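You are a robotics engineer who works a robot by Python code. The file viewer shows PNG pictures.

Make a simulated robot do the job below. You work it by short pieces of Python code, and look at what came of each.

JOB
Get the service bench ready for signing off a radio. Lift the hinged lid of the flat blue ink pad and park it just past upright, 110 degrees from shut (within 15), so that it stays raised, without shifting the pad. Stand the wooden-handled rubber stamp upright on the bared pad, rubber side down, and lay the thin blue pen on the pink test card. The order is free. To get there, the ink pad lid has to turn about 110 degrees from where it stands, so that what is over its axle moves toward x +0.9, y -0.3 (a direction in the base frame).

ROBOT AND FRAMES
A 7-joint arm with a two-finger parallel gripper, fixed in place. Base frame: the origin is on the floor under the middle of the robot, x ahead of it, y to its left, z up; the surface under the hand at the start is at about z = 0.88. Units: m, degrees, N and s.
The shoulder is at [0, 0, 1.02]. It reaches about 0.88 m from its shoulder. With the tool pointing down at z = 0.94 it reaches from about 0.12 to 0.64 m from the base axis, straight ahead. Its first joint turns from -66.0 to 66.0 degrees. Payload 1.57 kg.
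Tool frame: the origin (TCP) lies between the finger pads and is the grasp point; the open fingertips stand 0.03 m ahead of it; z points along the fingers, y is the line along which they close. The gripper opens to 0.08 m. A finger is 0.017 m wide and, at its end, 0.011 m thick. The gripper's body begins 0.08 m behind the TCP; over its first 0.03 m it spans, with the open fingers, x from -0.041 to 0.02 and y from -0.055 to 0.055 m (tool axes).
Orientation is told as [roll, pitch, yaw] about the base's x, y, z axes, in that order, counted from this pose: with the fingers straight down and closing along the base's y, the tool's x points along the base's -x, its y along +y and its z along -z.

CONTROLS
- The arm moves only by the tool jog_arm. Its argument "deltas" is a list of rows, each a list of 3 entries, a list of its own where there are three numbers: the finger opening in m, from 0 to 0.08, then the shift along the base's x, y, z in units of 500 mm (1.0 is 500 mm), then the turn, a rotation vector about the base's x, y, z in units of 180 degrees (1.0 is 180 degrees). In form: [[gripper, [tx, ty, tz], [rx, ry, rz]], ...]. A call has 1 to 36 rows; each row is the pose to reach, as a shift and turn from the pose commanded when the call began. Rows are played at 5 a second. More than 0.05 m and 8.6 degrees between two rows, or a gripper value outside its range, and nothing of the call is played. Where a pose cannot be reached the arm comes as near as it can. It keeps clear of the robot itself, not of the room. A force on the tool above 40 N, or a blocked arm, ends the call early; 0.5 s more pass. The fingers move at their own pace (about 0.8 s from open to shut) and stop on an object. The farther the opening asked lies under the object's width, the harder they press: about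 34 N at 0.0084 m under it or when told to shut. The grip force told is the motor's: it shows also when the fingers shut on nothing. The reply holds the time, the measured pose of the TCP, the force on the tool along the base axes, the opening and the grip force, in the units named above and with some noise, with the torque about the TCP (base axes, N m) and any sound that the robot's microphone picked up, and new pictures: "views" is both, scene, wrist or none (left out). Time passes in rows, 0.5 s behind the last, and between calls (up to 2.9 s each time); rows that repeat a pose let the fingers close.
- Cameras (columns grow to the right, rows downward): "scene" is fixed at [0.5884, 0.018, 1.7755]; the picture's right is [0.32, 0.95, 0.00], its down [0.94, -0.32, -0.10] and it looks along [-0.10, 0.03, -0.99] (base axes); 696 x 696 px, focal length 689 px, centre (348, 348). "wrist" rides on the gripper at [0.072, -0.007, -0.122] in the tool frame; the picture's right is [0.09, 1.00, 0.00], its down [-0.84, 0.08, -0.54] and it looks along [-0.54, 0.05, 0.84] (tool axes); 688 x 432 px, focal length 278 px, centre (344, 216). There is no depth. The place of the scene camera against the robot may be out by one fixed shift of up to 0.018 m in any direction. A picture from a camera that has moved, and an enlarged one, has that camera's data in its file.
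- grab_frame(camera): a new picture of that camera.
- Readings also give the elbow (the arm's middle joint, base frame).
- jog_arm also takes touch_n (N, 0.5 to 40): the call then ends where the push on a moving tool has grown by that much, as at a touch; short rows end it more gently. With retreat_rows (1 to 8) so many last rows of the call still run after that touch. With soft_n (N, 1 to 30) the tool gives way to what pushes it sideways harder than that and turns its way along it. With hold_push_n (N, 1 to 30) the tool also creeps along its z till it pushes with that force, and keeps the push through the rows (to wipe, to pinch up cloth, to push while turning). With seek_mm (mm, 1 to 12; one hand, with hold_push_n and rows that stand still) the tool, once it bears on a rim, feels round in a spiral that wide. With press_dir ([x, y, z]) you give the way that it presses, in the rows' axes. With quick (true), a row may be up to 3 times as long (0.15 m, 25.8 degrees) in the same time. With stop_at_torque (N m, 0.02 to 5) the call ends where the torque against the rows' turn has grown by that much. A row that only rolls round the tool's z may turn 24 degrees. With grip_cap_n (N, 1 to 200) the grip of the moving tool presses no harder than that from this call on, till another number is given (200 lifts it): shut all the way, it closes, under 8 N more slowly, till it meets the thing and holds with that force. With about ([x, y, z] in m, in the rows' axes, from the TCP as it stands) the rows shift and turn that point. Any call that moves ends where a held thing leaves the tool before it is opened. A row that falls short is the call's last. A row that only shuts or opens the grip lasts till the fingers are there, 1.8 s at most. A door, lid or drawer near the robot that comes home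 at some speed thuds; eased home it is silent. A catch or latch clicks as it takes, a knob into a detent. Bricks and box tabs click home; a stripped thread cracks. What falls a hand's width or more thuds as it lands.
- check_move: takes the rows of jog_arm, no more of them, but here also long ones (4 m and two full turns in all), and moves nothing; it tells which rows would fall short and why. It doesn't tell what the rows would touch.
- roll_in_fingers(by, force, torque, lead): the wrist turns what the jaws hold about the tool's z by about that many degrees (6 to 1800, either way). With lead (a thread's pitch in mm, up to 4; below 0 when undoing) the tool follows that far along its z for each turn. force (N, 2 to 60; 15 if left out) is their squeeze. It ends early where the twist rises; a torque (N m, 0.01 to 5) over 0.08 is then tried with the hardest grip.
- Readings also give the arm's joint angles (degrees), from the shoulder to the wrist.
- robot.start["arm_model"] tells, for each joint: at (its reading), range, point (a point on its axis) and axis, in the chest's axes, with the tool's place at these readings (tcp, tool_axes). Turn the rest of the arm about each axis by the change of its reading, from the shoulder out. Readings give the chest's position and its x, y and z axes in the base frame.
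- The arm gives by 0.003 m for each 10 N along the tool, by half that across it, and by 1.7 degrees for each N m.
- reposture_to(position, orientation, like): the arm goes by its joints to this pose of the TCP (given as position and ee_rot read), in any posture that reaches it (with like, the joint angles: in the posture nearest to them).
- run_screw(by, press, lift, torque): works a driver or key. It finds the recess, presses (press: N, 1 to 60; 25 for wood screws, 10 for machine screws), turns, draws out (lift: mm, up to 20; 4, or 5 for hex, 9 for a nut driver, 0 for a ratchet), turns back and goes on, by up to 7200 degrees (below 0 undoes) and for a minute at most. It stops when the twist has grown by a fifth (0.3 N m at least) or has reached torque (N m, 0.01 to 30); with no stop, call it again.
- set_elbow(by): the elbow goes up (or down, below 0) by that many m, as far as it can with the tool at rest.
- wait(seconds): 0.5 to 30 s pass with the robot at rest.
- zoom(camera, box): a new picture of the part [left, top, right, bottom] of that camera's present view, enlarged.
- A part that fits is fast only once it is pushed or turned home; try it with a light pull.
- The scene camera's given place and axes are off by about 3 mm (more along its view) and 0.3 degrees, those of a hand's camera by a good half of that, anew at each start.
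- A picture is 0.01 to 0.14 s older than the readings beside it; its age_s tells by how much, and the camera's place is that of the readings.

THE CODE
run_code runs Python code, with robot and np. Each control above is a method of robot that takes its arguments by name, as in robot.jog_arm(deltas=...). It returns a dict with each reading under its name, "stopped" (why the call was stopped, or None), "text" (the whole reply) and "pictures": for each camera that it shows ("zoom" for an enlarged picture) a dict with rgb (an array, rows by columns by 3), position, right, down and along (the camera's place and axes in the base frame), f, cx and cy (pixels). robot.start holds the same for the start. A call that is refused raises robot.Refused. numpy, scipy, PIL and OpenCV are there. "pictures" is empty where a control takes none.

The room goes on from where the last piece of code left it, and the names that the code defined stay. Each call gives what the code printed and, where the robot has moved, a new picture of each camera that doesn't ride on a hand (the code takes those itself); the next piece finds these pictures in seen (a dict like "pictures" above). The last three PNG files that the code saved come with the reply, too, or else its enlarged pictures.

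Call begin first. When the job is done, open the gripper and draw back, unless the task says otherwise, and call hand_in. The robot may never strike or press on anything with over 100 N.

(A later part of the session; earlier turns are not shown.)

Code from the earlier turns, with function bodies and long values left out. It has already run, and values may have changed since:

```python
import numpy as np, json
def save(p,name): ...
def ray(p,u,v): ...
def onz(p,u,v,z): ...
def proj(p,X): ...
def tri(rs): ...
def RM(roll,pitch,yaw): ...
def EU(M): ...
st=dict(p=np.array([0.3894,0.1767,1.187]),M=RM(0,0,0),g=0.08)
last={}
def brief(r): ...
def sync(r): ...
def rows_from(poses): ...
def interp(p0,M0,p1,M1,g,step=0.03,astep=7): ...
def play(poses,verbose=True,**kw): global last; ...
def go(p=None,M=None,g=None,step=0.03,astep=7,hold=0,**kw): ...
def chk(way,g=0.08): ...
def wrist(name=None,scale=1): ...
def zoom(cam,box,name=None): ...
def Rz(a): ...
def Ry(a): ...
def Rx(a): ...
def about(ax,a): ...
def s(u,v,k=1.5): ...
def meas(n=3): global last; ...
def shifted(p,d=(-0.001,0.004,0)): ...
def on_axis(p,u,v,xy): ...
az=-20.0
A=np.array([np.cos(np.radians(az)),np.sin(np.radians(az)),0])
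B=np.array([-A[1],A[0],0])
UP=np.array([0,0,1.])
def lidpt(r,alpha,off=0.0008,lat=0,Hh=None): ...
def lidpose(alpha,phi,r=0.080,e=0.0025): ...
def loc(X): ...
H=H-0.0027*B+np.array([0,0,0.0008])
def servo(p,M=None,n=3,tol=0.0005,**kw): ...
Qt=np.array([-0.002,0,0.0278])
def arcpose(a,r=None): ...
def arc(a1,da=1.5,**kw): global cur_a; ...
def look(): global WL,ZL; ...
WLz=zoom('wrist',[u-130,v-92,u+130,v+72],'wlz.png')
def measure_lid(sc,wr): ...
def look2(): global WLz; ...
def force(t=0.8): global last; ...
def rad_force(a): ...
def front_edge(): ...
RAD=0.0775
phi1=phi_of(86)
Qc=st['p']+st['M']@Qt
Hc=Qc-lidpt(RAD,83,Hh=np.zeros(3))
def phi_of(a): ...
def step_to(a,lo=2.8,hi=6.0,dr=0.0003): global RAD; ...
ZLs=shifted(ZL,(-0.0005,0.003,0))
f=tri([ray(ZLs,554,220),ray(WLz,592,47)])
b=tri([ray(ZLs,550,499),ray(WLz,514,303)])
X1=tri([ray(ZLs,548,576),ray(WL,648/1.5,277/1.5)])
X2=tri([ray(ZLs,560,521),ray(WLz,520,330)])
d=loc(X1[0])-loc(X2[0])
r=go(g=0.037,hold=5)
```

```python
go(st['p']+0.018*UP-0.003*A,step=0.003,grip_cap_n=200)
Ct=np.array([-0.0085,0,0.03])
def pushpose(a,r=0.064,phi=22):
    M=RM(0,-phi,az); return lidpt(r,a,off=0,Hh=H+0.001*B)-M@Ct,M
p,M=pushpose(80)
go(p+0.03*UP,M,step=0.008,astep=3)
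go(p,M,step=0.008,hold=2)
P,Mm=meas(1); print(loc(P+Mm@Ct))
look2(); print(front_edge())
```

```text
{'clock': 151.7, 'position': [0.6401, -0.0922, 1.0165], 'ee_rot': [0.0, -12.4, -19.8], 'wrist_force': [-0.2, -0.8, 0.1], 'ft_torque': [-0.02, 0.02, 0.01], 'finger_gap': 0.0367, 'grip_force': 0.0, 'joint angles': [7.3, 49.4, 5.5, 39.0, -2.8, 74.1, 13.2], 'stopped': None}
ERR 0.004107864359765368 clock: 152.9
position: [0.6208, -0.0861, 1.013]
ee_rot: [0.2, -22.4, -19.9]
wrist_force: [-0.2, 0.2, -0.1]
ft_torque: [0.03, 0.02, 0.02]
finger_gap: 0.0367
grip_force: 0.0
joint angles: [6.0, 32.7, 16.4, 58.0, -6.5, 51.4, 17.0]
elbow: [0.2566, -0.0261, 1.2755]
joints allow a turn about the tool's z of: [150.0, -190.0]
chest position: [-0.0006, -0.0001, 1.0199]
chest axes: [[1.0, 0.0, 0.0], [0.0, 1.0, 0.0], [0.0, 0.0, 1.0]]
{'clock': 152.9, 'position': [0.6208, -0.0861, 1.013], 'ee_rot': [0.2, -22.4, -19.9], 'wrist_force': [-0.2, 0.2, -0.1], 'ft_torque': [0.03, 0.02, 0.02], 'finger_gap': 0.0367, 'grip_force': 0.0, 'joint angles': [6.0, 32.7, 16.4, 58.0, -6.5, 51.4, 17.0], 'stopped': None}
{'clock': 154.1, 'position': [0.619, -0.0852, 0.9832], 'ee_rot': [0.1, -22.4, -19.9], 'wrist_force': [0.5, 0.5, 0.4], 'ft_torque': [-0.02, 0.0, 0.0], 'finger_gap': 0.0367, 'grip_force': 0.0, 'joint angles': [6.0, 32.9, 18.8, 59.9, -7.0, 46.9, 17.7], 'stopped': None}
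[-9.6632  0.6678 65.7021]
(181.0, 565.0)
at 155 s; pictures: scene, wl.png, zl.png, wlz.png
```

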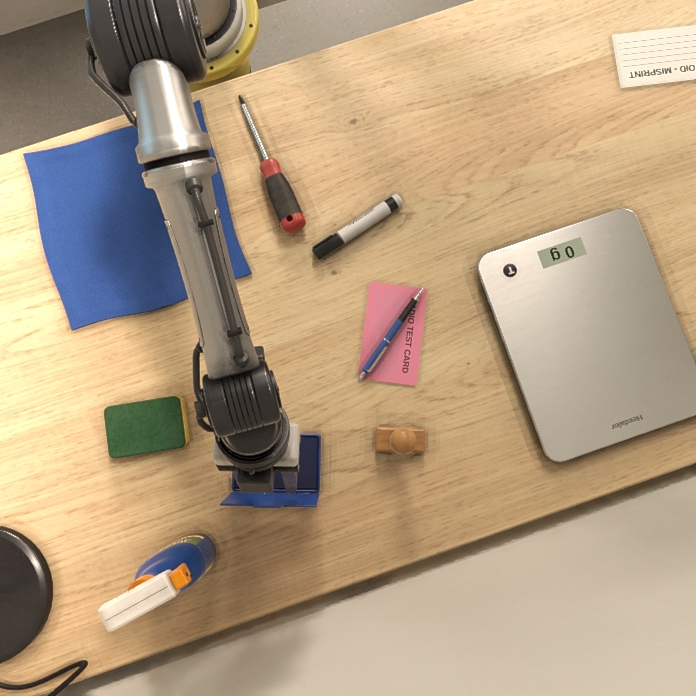

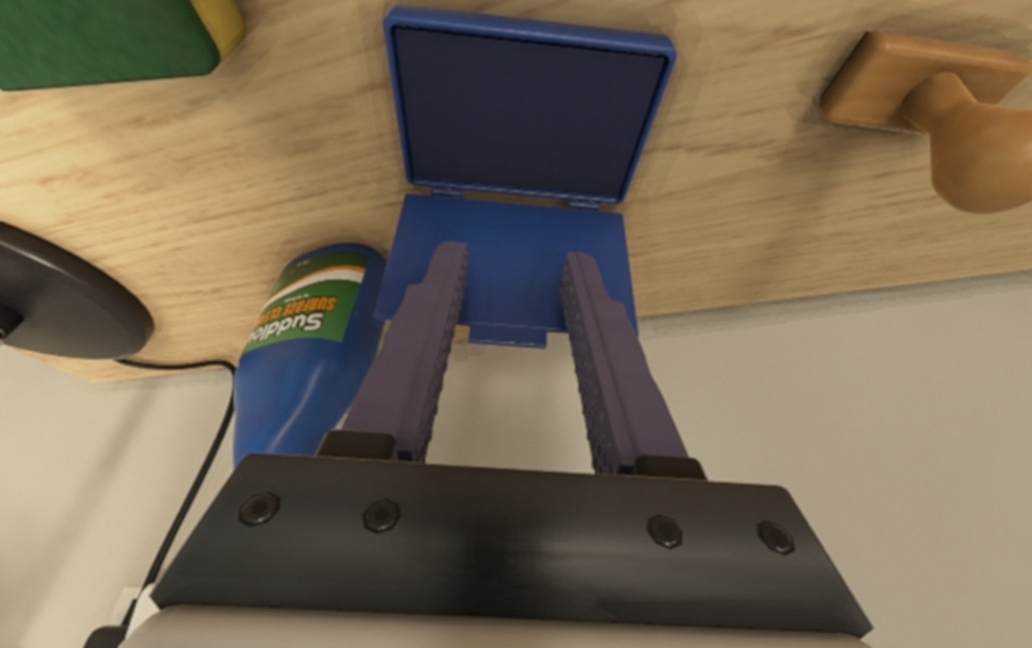

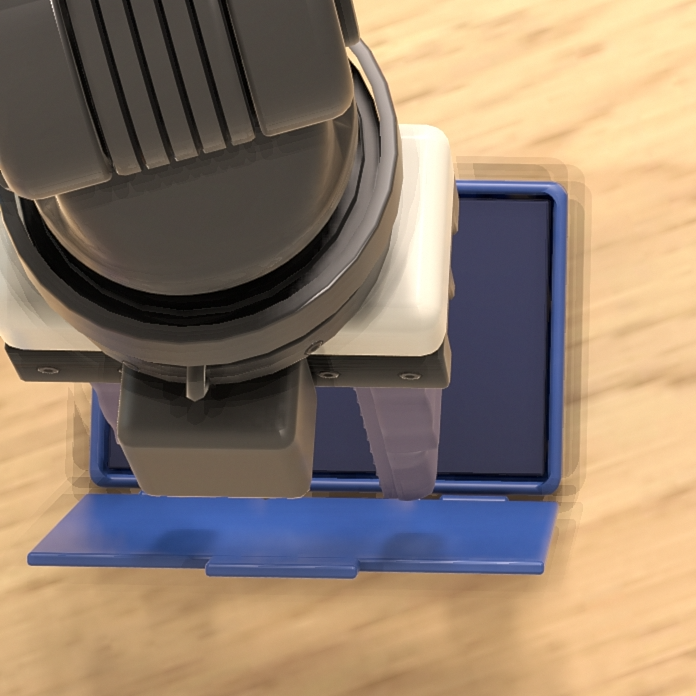

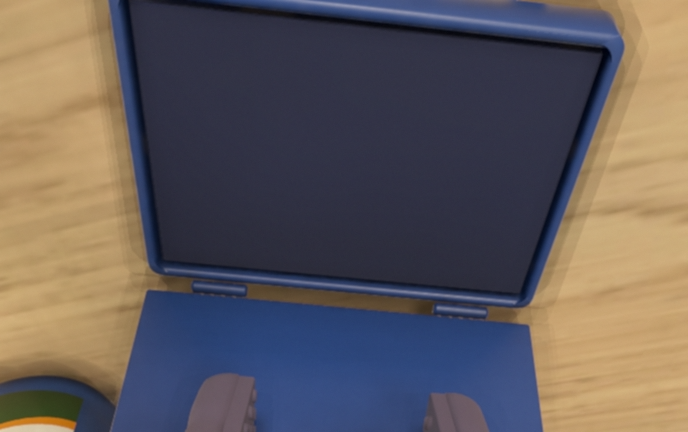

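```python
ZLs=shifted(ZL,(-0.0005,0.003,0))
Xb=tri([ray(ZLs,557,502),ray(WLz,528,325)]); Xb2=tri([ray(ZLs,81,494),ray(WLz,148,291)])
Xt=tri([ray(ZLs,357,568),ray(WL,546/1.5,344/1.5)]); Xt2=tri([ray(ZLs,207,565),ray(WL,469/1.5,339/1.5)])
print([ (loc(x[0]),np.round(x[1],4)) for x in (Xb,Xb2,Xt,Xt2)])
d=loc(Xt[0])+loc(Xt2[0])-loc(Xb[0])-loc(Xb2[0]); print('lid',np.degrees(np.arctan2(d[2],-d[0])))
def push_to(a0,a1):
    n=int(abs(a1-a0)); ps=[(st['g'],)+pushpose(a) for a in np.linspace(a0,a1,n+1)[1:]]; ps+=[ps[-1]]*2
    r=play(ps,verbose=False,touch_n=4); print(a1,loc(np.array(r['position'])+RM(*r['ee_rot'])@Ct),r['wrist_force'],front_edge())
push_to(80,97); push_to(97,103); look2()
```

```text
[(array([-1.963 , 55.5003,  4.8027]), array([0.0004, 0.0004])), (array([ -1.326 , -55.3768,   4.0492]), array([0.001, 0.001])), (array([ 4.4749, 16.3338, 83.1454]), array([0.0003, 0.0003])), (array([  4.4581, -15.4801,  83.4672]), array([0.0004, 0.0004]))]
lid 94.42993258278891
97 [ 8.1581  2.6306 66.4022] [-0.8, 0.3, 0.1] (181.5, 565.0)
103 [14.8482  0.9153 64.3022] [0.0, -0.1, -0.6] (182.0, 565.0)
at 160 s; pictures: scene, wl.png, zl.png, wlz.png
```

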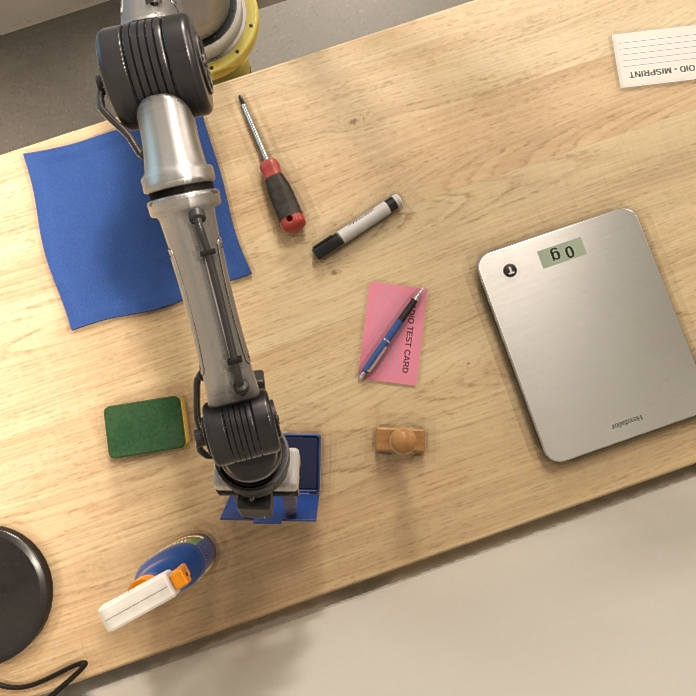

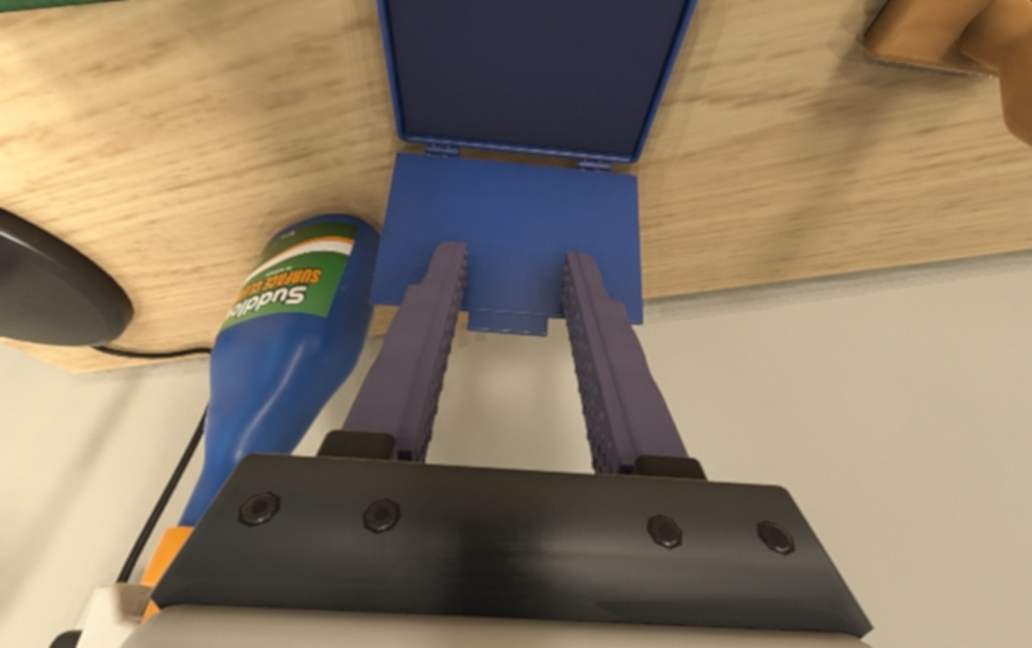

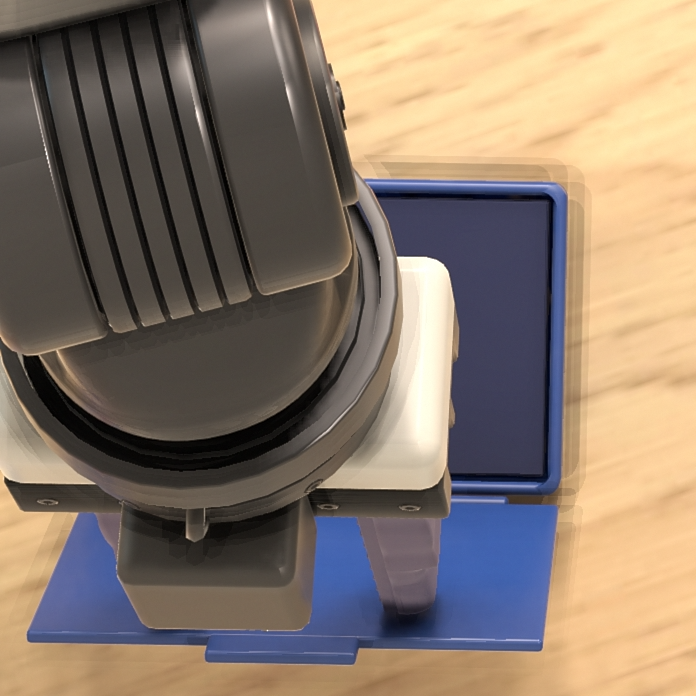

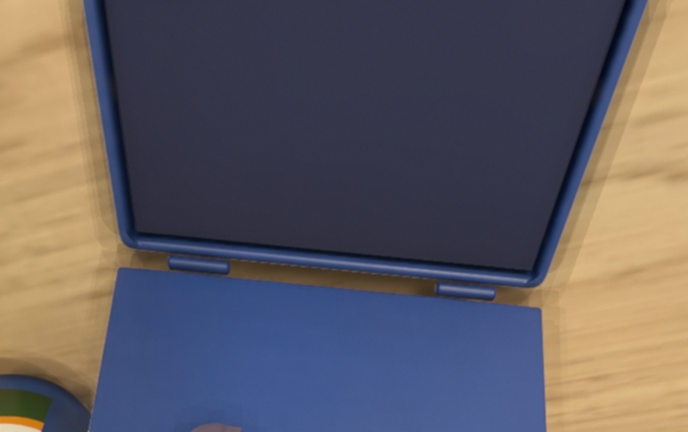

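```python
def lid_angle(sb,wb,stp,wt):
    ZLs=shifted(ZL,(-0.0005,0.003,0))
    Xb=[tri([ray(ZLs,*a),ray(WLz,*b)]) for a,b in zip(sb,wb)]
    Xt=[tri([ray(ZLs,*a),ray(WL,b[0]/1.5,b[1]/1.5)]) for a,b in zip(stp,wt)]
    print([(loc(x[0]),np.round(x[1],4)) for x in Xb+Xt])
    d=np.mean([loc(x[0]) for x in Xt],0)-np.mean([loc(x[0]) for x in Xb],0); print('lid',np.degrees(np.arctan2(d[2],-d[0])))
lid_angle([(557,506)],[(541,309)],[(355,655),(206,652)],[(546,332),(468,327)])
lid_angle([(557,506)],[(541,309)],[(543,641)],[(642,321)])
```

```text
[(array([-0.8861, 55.537 ,  2.053 ]), array([0.0006, 0.0006])), (array([23.4575, 15.7047, 77.6669]), array([0.0001, 0.0001])), (array([ 23.3638, -16.1054,  78.1801]), array([0.0001, 0.0001]))]
lid 107.75711881158263
[(array([-0.8861, 55.537 ,  2.053 ]), array([0.0006, 0.0006])), (array([20.6841, 55.681 , 70.4046]), array([0.0004, 0.0004]))]
lid 107.51450042419322
at 160 s; pictures: none, as the robot has not moved
```

```python
push_to(103,105.2)
go(st['p']-0.02*A+0.005*UP,step=0.005,hold=1); meas(1); look2(); print(front_edge())
```

```text
105.2 [17.8985  0.3769 62.1021] [0.3, -0.8, 0.3] (182.0, 565.0)
{'clock': 162.9, 'position': [0.6273, -0.0888, 0.986], 'ee_rot': [0.0, -22.2, -19.9], 'wrist_force': [0.5, 0.2, 1.3], 'ft_torque': [0.01, -0.01, -0.03], 'finger_gap': 0.0367, 'grip_force': 0.0, 'joint angles': [6.2, 34.7, 17.7, 57.8, -6.7, 48.4, 17.2], 'stopped': None}
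(182.0, 565.0)
at 163 s; pictures: scene, wl.png, zl.png, wlz.png
```

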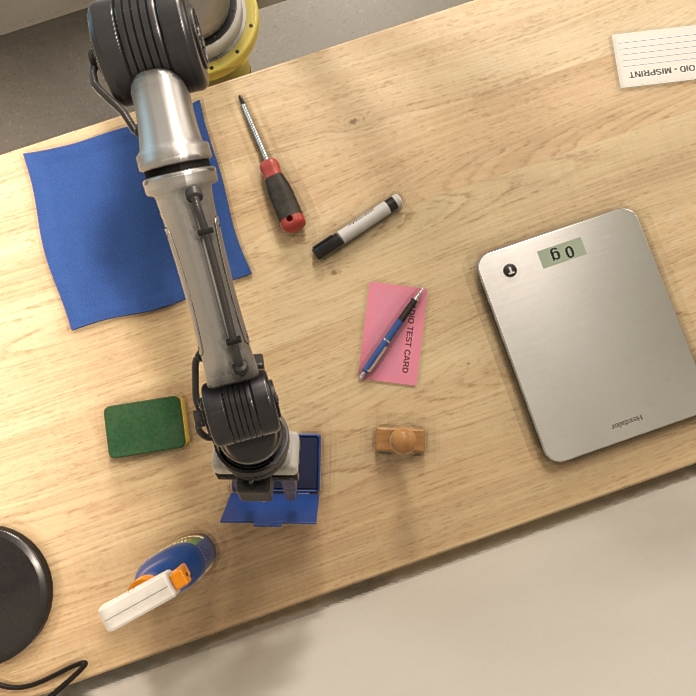

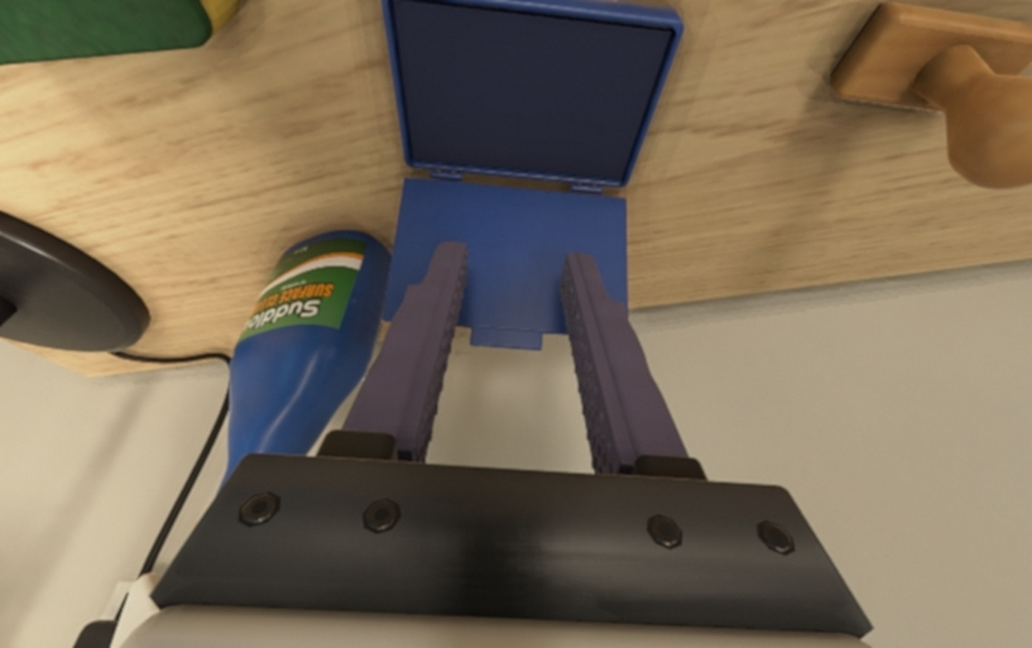

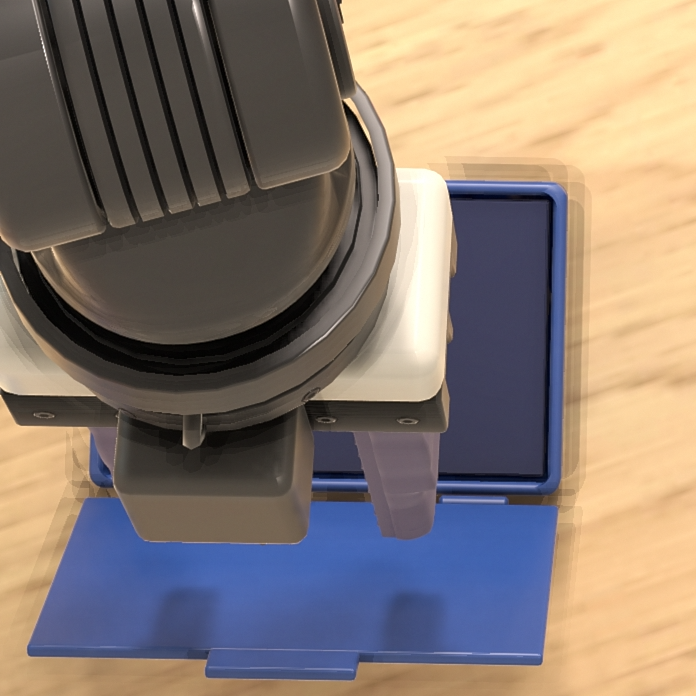

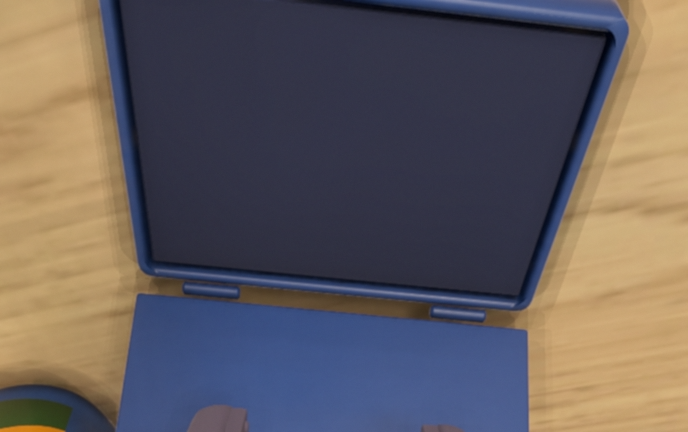

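```python
lid_angle([(557,506),(81,498)],[(527,331),(138,294)],[(356,670),(206,667)],[(541,347),(470,342)])
go(st['p']-0.02*A+0.05*UP,step=0.015)
Mg=RM(0,-22,-20); zt=Mg[:,2]; Kst=np.array([0.634,0.0745,0.9385])
Pg=Kst-0.016*zt
go(np.array([*(Pg-0.06*zt)[:2],st['p'][2]]),Mg,g=0.06,step=0.025)
go(Pg-0.055*zt,step=0.015,hold=3); P,Mm=meas(1)
WS=wrist('ws0.png',1.5); u,v=proj(WS,Kst-[0,0,0.02]); WSz=zoom('wrist',[u-80,v-50,u+80,v+50],'ws.png')
ZS=zoom('scene',[215,400,445,545],'zs.png')
print(proj(WSz,Kst))
```

```text
[(array([-0.8355, 55.4411,  2.7129]), array([0.0004, 0.0004])), (array([ -0.2512, -56.6742,   1.3973]), array([0.0001, 0.0001])), (array([26.6063, 15.7994, 77.9392]), array([0.0001, 0.0001])), (array([ 26.5193, -16.3655,  78.1383]), array([0.0003, 0.0003]))]
lid 109.63319461163823
{'clock': 164.6, 'position': [0.6077, -0.0808, 1.0357], 'ee_rot': [0.1, -22.3, -19.9], 'wrist_force': [-0.2, -0.2, -0.2], 'ft_torque': [0.01, 0.01, 0.03], 'finger_gap': 0.0367, 'grip_force': 0.0, 'joint angles': [5.7, 29.6, 16.1, 59.7, -6.5, 53.2, 17.2], 'stopped': None}
{'clock': 166.4, 'position': [0.6073, 0.0856, 1.0347], 'ee_rot': [0.0, -22.3, -19.9], 'wrist_force': [-0.3, 0.8, 0.5], 'ft_torque': [0.02, -0.01, -0.01], 'finger_gap': 0.0596, 'grip_force': 0.1, 'joint angles': [-12.0, 31.8, 15.3, 56.9, -13.7, 57.6, 37.5], 'stopped': None}
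{'clock': 167.7, 'position': [0.6102, 0.0825, 1.0049], 'ee_rot': [0.1, -22.2, -20.0], 'wrist_force': [0.1, -0.9, -0.6], 'ft_torque': [0.0, -0.02, 0.0], 'finger_gap': 0.0596, 'grip_force': 0.0, 'joint angles': [-11.8, 32.2, 17.5, 58.6, -14.3, 53.2, 38.5], 'stopped': None}
[343.93   293.4622]
at 168 s; pictures: scene, ws0.png, ws.png, zs.png
```

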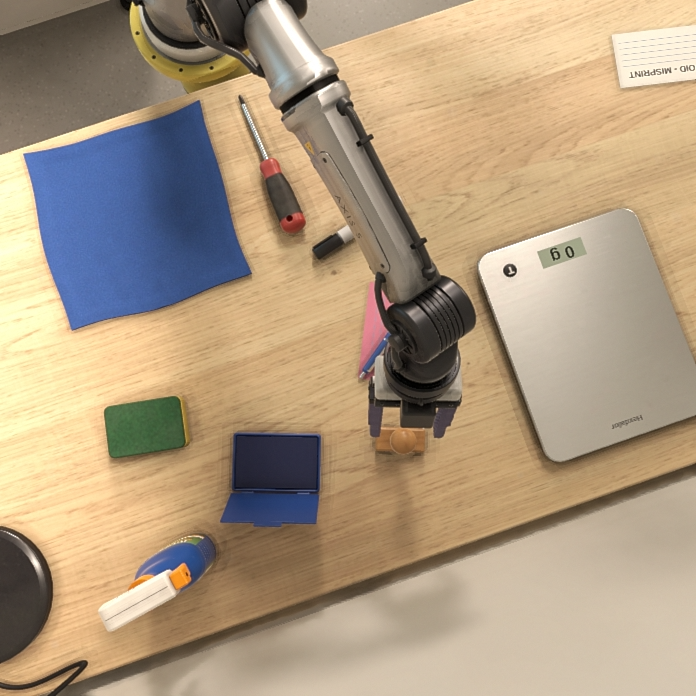

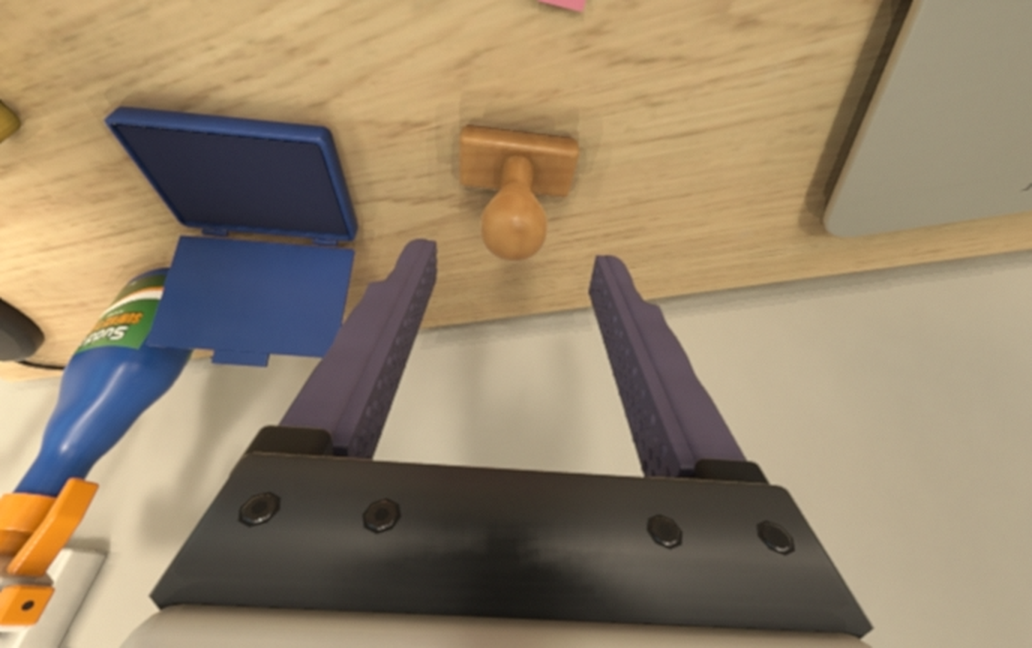

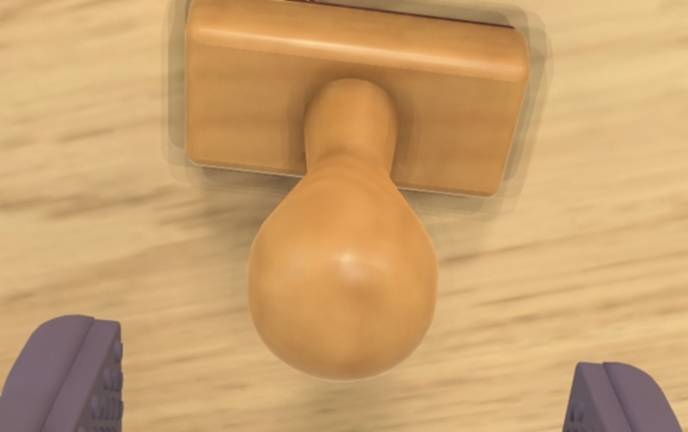

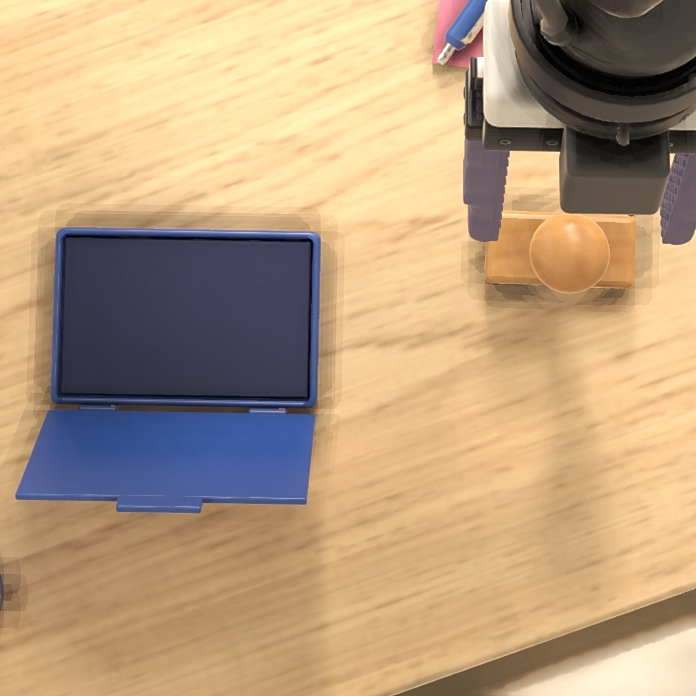

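```python
ZSs=shifted(ZS,(-0.0005,0.003,0))
K,e=tri([ray(WSz,343,284),ray(ZSs,569.5,253)]); print(K,e, onz(WSz,343,284,0.9385))
padc=np.mean([onz(ZSs,*uv,0.891) for uv in ((64,235),(312,239),(308,399),(59,395))],0); print('pad centre',padc)
K=onz(WSz,343,284,0.9385)
Pg=K-0.016*zt
r=go(Pg,step=0.006,touch_n=5,hold=2)
P,Mm=meas(1); print(Mm.T@(K-P))
r=go(g=0.040,hold=2)
r=go(g=0.0,grip_cap_n=18,hold=5)
P,Mm=meas(1); brief(last); g2=(P.copy(),Mm.copy()); Wg=wrist('wg0.png',1.5)
r=go(st['p']+[0,0,0.012],step=0.004)
r=go(st['p']+[0,0,0.03],step=0.01,hold=2)
Wg2=wrist('wg1.png',1.5)
```

```text
[0.6333 0.0751 0.9372] [0.0006191225087975545, 0.0006191225087974886] [0.632  0.0749 0.9385]
pad centre [ 0.6088 -0.0822  0.891 ]
{'clock': 171.0, 'position': [0.6254, 0.0756, 0.9537], 'ee_rot': [0.2, -22.2, -20.0], 'wrist_force': [0.0, -0.7, 0.7], 'ft_torque': [-0.02, -0.02, 0.02], 'finger_gap': 0.0596, 'grip_force': 0.0, 'joint angles': [-10.8, 36.6, 19.5, 57.4, -14.9, 48.0, 38.9], 'stopped': None}
[-0.0002  0.0014  0.0167]
{'clock': 172.5, 'position': [0.6253, 0.0758, 0.9538], 'ee_rot': [0.2, -22.3, -20.0], 'wrist_force': [-0.3, -0.4, 0.3], 'ft_torque': [0.0, 0.01, 0.02], 'finger_gap': 0.04, 'grip_force': 0.1, 'joint angles': [-10.8, 36.6, 19.5, 57.5, -14.9, 48.0, 38.9], 'stopped': None}
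{'clock': 174.3, 'position': [0.6253, 0.0757, 0.9539], 'ee_rot': [0.2, -22.3, -20.0], 'wrist_force': [-0.5, -0.2, -0.4], 'ft_torque': [0.0, -0.01, 0.0], 'finger_gap': 0.0301, 'grip_force': 16.4, 'joint angles': [-10.8, 36.6, 19.5, 57.5, -14.9, 48.0, 38.9], 'stopped': None}
{'clock': 174.8, 'position': [0.6253, 0.0757, 0.9539], 'ee_rot': [0.2, -22.3, -20.0], 'wrist_force': [-0.9, -0.1, 0.2], 'ft_torque': [0.01, 0.0, 0.02], 'finger_gap': 0.0301, 'grip_force': 16.2, 'joint angles': [-10.8, 36.6, 19.5, 57.5, -14.9, 48.0, 38.9], 'stopped': None}
{'clock': 175.9, 'position': [0.6267, 0.0768, 0.9661], 'ee_rot': [0.2, -22.3, -20.0], 'wrist_force': [0.7, -0.1, -0.8], 'ft_torque': [-0.03, 0.0, -0.02], 'finger_gap': 0.0301, 'grip_force': 16.1, 'joint angles': [-10.8, 36.6, 18.5, 56.7, -14.5, 49.7, 38.4], 'stopped': None}
{'clock': 177.0, 'position': [0.6271, 0.0776, 0.9951], 'ee_rot': [0.2, -22.2, -20.0], 'wrist_force': [0.4, -0.7, -1.4], 'ft_torque': [0.0, -0.01, -0.01], 'finger_gap': 0.0301, 'grip_force': 16.6, 'joint angles': [-10.9, 36.2, 16.2, 54.9, -13.7, 54.0, 37.1], 'stopped': None}
at 177 s; pictures: scene, wg0.png, wg1.png
```

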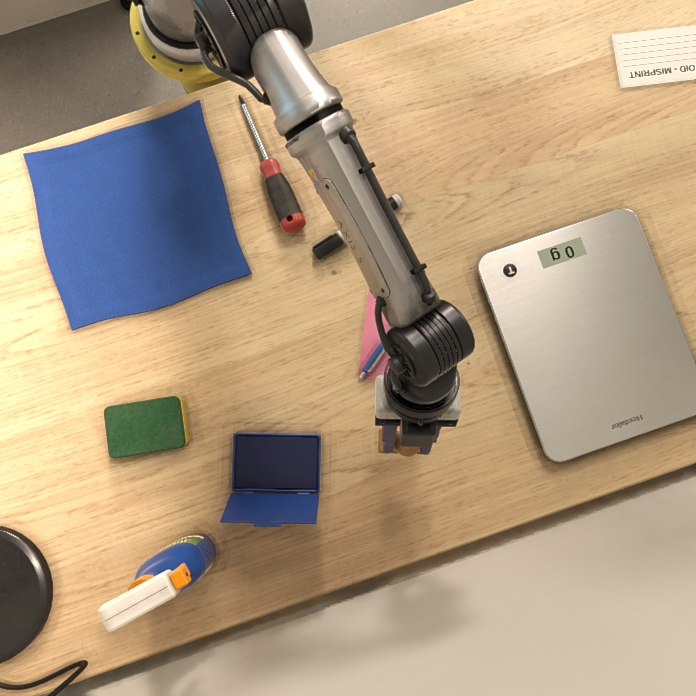

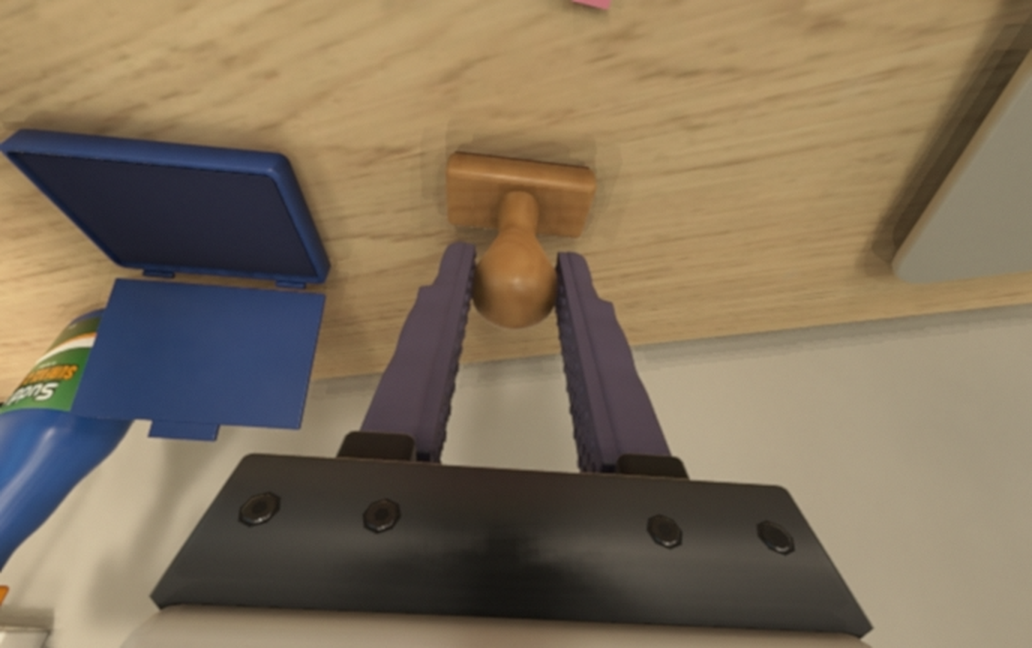

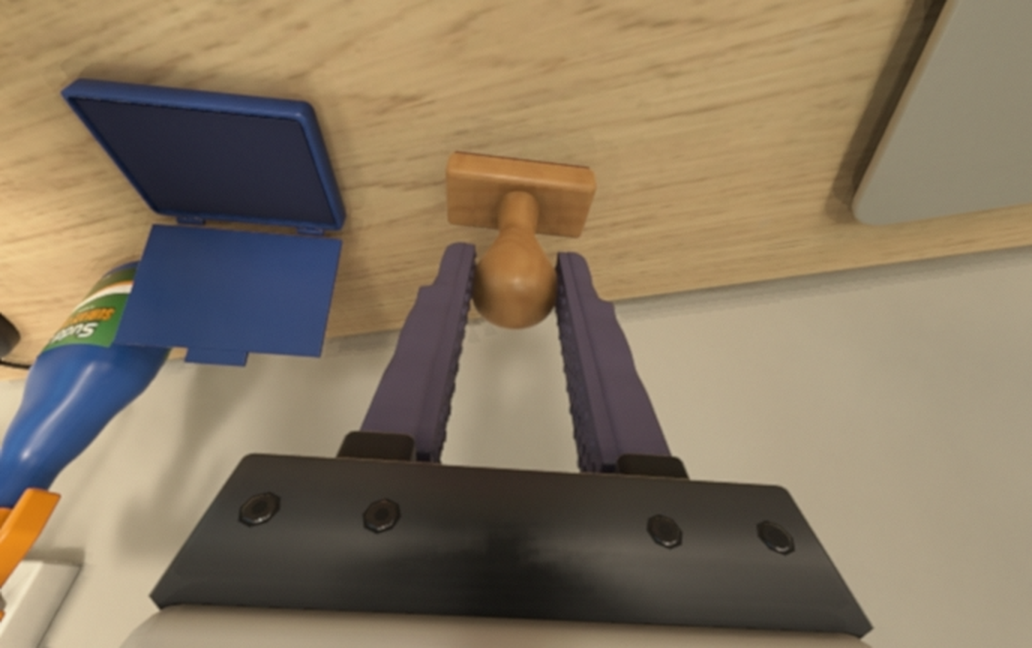

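```python
Kp=np.array([padc[0],padc[1],0.9385+0.012])
Pp=Kp-0.0165*zt
go(np.array([Pp[0],Pp[1],st['p'][2]]),step=0.015)
go(Pp+[0,0,0.010],step=0.006,hold=3); P,Mm=meas(1); print(P-Pp)
WP=wrist('wp0.png',1.5); u,v=proj(WP,padc); WPz=zoom('wrist',[u-130,v-82,u+130,v+82],'wp.png')
ZP=zoom('scene',[215,400,345,530],'zp.png')
```

```text
{'clock': 179.6, 'position': [0.6013, -0.0809, 0.9961], 'ee_rot': [0.1, -22.3, -20.0], 'wrist_force': [0.3, -0.6, -0.8], 'ft_torque': [0.02, -0.01, 0.04], 'finger_gap': 0.0301, 'grip_force': 16.5, 'joint angles': [5.8, 28.6, 19.9, 63.6, -7.1, 46.4, 18.1], 'stopped': None}
{'clock': 181.2, 'position': [0.6041, -0.0801, 0.9749], 'ee_rot': [0.2, -22.2, -20.0], 'wrist_force': [-0.3, 0.3, 0.2], 'ft_torque': [0.01, 0.03, -0.01], 'finger_gap': 0.0301, 'grip_force': 16.7, 'joint angles': [5.7, 29.6, 21.1, 64.0, -7.5, 43.9, 18.7], 'stopped': None}
[0.001  0.0001 0.0091]
at 182 s; pictures: scene, wp0.png, wp.png, zp.png
```

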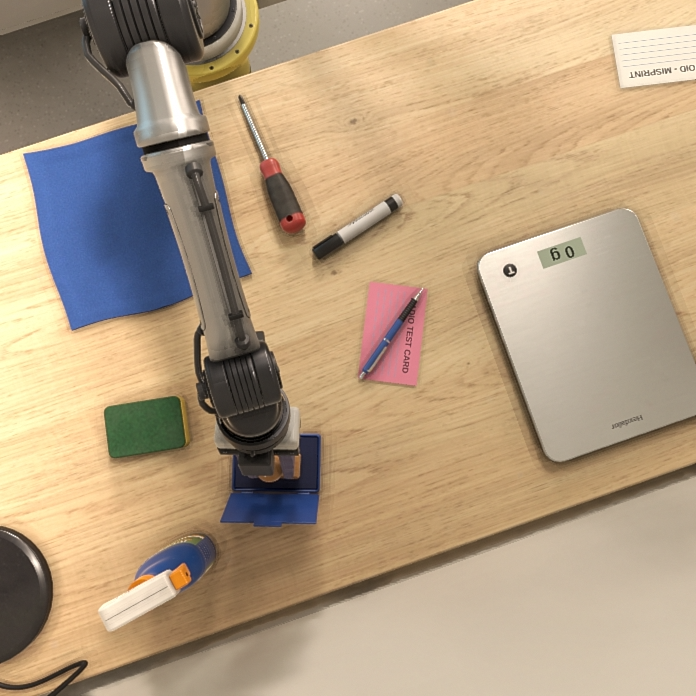

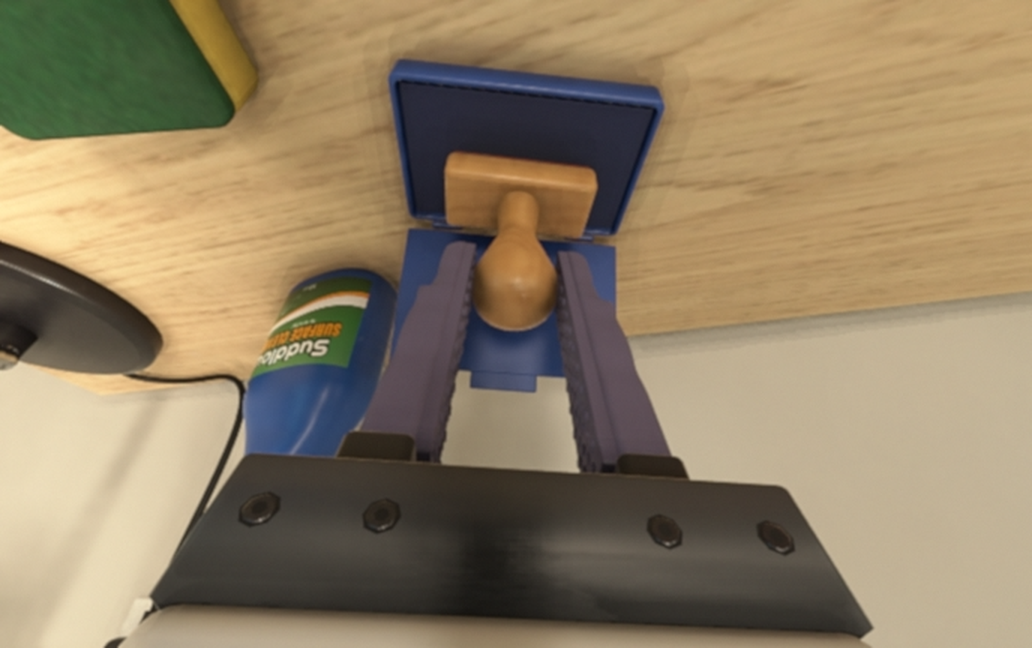

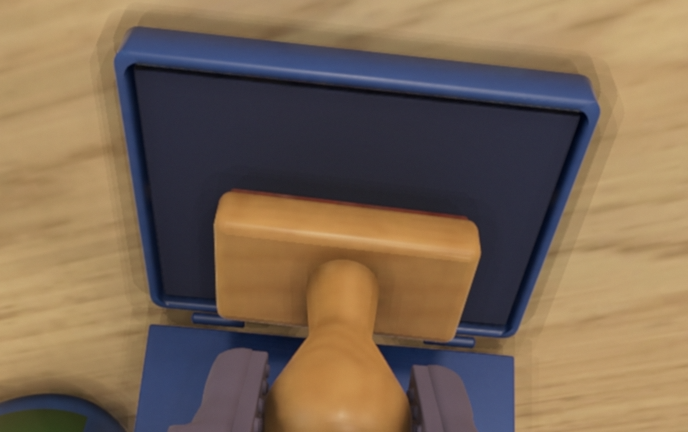

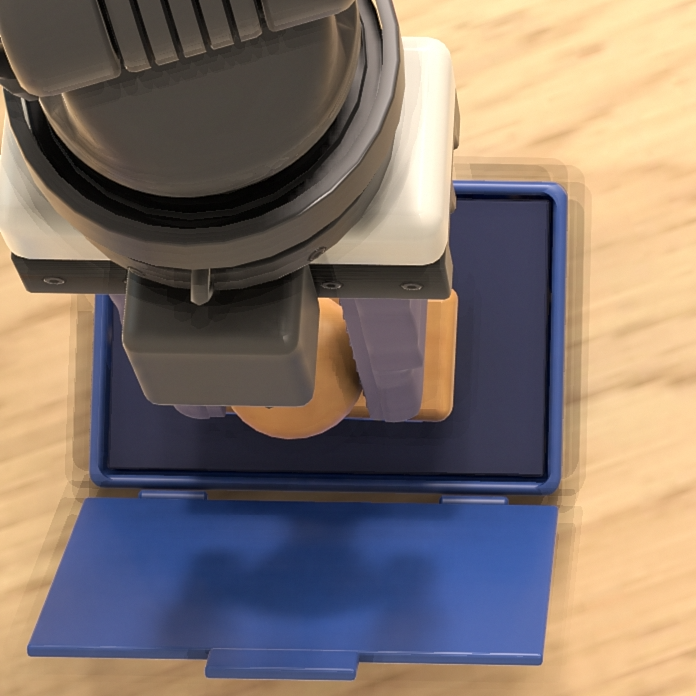

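```python
go(st['p']-0.003*A-0.001*B-0.003*UP,step=0.002,hold=2)
r=go(st['p']+[0,0,-0.014],step=0.001,touch_n=3)
P,Mm=meas(1); brief(last); print('rise over pick height',P[2]-g2[0][2])
WP=wrist('wp0.png',1.5); ZP=zoom('scene',[215,400,345,530],'zp.png')
```

```text
{'clock': 182.7, 'position': [0.6012, -0.0796, 0.9735], 'ee_rot': [0.1, -22.3, -19.9], 'wrist_force': [-0.2, 0.2, -0.3], 'ft_torque': [0.0, -0.02, 0.05], 'finger_gap': 0.0301, 'grip_force': 16.9, 'joint angles': [5.6, 29.0, 21.6, 64.9, -7.7, 43.1, 18.9], 'stopped': None}
STOPPED: clock: 185.5
position: [0.5999, -0.0792, 0.9658]
ee_rot: [0.1, -22.3, -19.9]
wrist_force: [0.1, 0.3, -0.1]
ft_torque: [-0.01, -0.01, -0.03]
finger_gap: 0.0301
grip_force: 16.0
joint angles: [5.7, 29.0, 22.2, 65.4, -7.8, 42.0, 19.0]
elbow: [0.2502, -0.0248, 1.2723]
joints allow a turn about the tool's z of: [150.0, -190.0]
chest position: [-0.0006, -0.0001, 1.0199]
chest axes: [[1.0, 0.0, 0.0], [0.0, 1.0, 0.0], [0.0, 0.0, 1.0]]
stopped in row 11: the force on the tool changed by as much as was asked; the commanded pose now lies on the row's line, as far along as the tool got
{'clock': 185.5, 'position': [0.5999, -0.0792, 0.9658], 'ee_rot': [0.1, -22.3, -19.9], 'wrist_force': [0.1, 0.3, -0.1], 'ft_torque': [-0.01, -0.01, -0.03], 'finger_gap': 0.0301, 'grip_force': 16.0, 'joint angles': [5.7, 29.0, 22.2, 65.4, -7.8, 42.0, 19.0], 'stopped': "stopped in row 11: the force on the tool changed by as much as was asked; the commanded pose now lies on the row's line, as far along as the tool got"}
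{'clock': 186.0, 'position': [0.5999, -0.0792, 0.9658], 'ee_rot': [0.2, -22.3, -20.0], 'wrist_force': [-0.3, -0.8, 0.9], 'ft_torque': [0.01, 0.0, 0.01], 'finger_gap': 0.0301, 'grip_force': 16.5, 'joint angles': [5.7, 29.0, 22.2, 65.4, -7.8, 42.0, 19.0], 'stopped': None}
rise over pick height 0.011900000000000022
at 186 s; pictures: scene, wp0.png, zp.png
```

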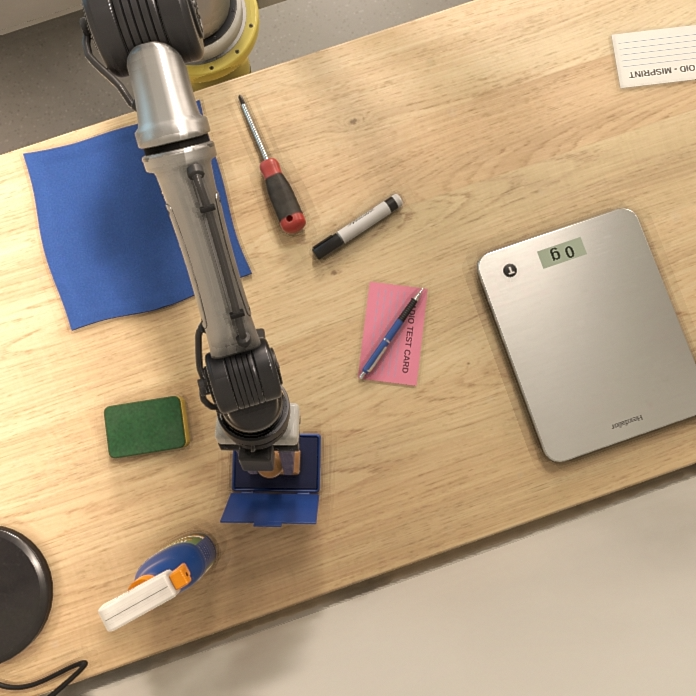

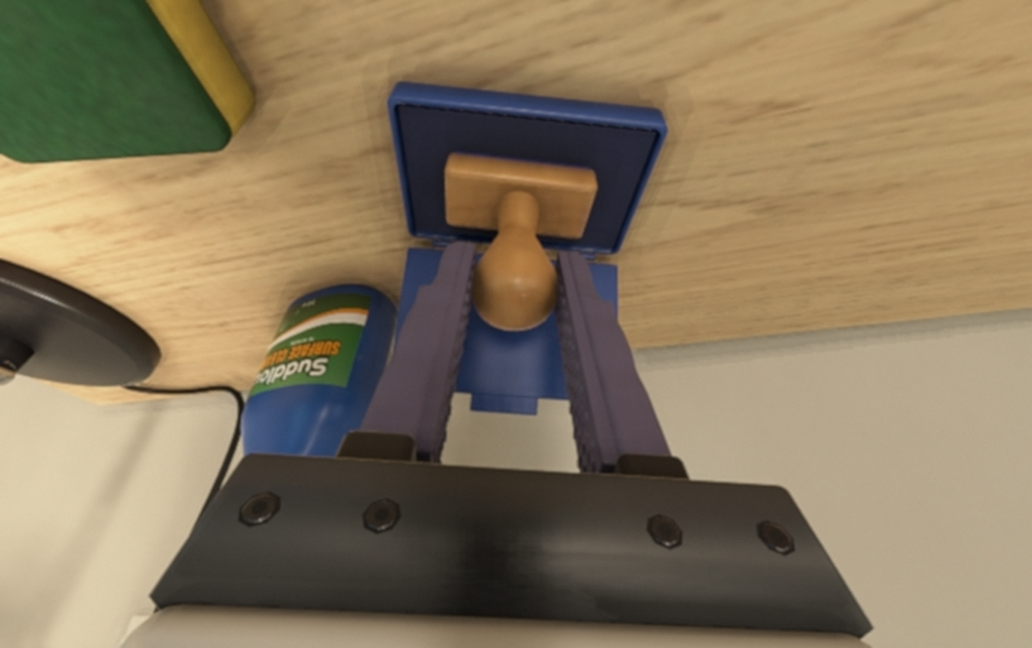

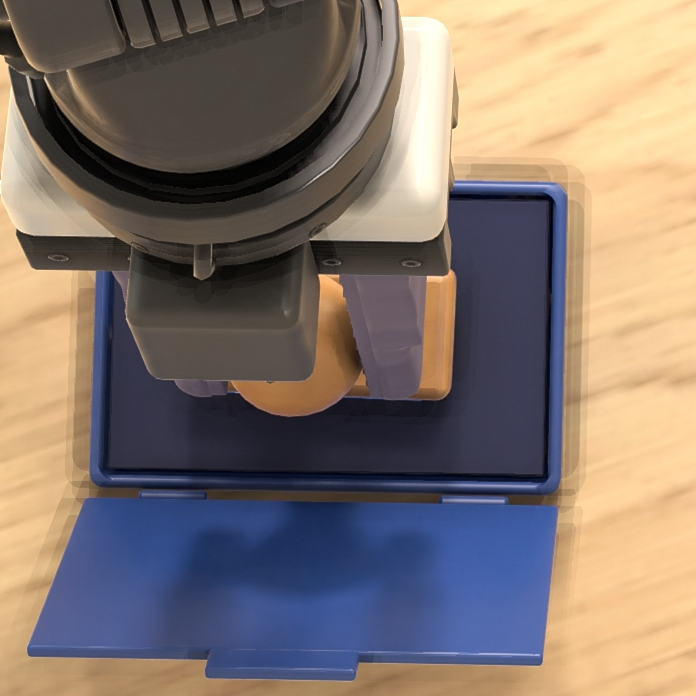

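```python
r=go(g=0.036,hold=4)
r=go(g=0.065,grip_cap_n=200,hold=2)
go(st['p']-0.05*st['M'][:,2],step=0.008)
go((0.50,-0.045,1.03),RM(0,-30,-20),g=0.08,step=0.02,hold=2); meas(1)
WL=wrist('wl.png',1.5); u,v=proj(WL,(0.625,-0.088,0.925)); WLz=zoom('wrist',[u-96,v-60,u+96,v+60],'wlz.png')
go((0.39,0.0,1.15),RM(0,0,0),step=0.03,hold=2)
r=robot.wait(seconds=4); brief(r)
ZL=zoom('scene',[205,400,345,540],'zl.png'); ZK=zoom('scene',[330,270,460,400],'zk.png')
```

```text
{'clock': 187.3, 'position': [0.5999, -0.0792, 0.9658], 'ee_rot': [0.2, -22.3, -20.0], 'wrist_force': [0.1, 0.3, 0.0], 'ft_torque': [0.0, -0.03, -0.03], 'finger_gap': 0.0362, 'grip_force': 0.0, 'joint angles': [5.7, 29.0, 22.2, 65.4, -7.8, 42.0, 19.0], 'stopped': None}
{'clock': 188.5, 'position': [0.5999, -0.0792, 0.9658], 'ee_rot': [0.2, -22.3, -20.0], 'wrist_force': [0.7, -0.3, 0.2], 'ft_torque': [0.01, 0.0, 0.02], 'finger_gap': 0.0651, 'grip_force': 0.1, 'joint angles': [5.7, 29.0, 22.2, 65.4, -7.8, 42.0, 19.0], 'stopped': None}
{'clock': 190.4, 'position': [0.5834, -0.0722, 1.0115], 'ee_rot': [0.1, -22.2, -19.9], 'wrist_force': [0.3, 0.8, 1.2], 'ft_torque': [0.0, 0.03, 0.01], 'finger_gap': 0.0651, 'grip_force': 0.0, 'joint angles': [5.0, 24.2, 20.7, 67.3, -7.5, 46.4, 19.1], 'stopped': None}
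{'clock': 192.0, 'position': [0.5013, -0.0458, 1.0295], 'ee_rot': [0.0, -29.8, -19.8], 'wrist_force': [-0.1, -0.3, 0.3], 'ft_torque': [-0.02, 0.01, -0.03], 'finger_gap': 0.0803, 'grip_force': 0.1, 'joint angles': [1.2, 2.9, 29.7, 88.3, -17.7, 31.9, 31.5], 'stopped': None}
{'clock': 194.2, 'position': [0.3922, -0.0021, 1.1497], 'ee_rot': [-0.3, -0.1, -0.2], 'wrist_force': [-0.2, -0.2, 0.1], 'ft_torque': [-0.01, 0.01, 0.03], 'finger_gap': 0.0803, 'grip_force': 0.1, 'joint angles': [0.1, 5.0, 12.9, 77.9, -0.2, 84.3, 0.1], 'stopped': None}
{'clock': 198.2, 'position': [0.3918, -0.0021, 1.1494], 'ee_rot': [-0.3, -0.1, -0.3], 'wrist_force': [0.8, -0.8, 0.4], 'ft_torque': [-0.02, -0.03, 0.0], 'finger_gap': 0.0803, 'grip_force': 0.2, 'joint angles': [0.1, 4.9, 12.9, 78.0, -0.2, 84.2, 0.2], 'stopped': None}
at 198 s; pictures: scene, wlz.png, zl.png, zk.png
```

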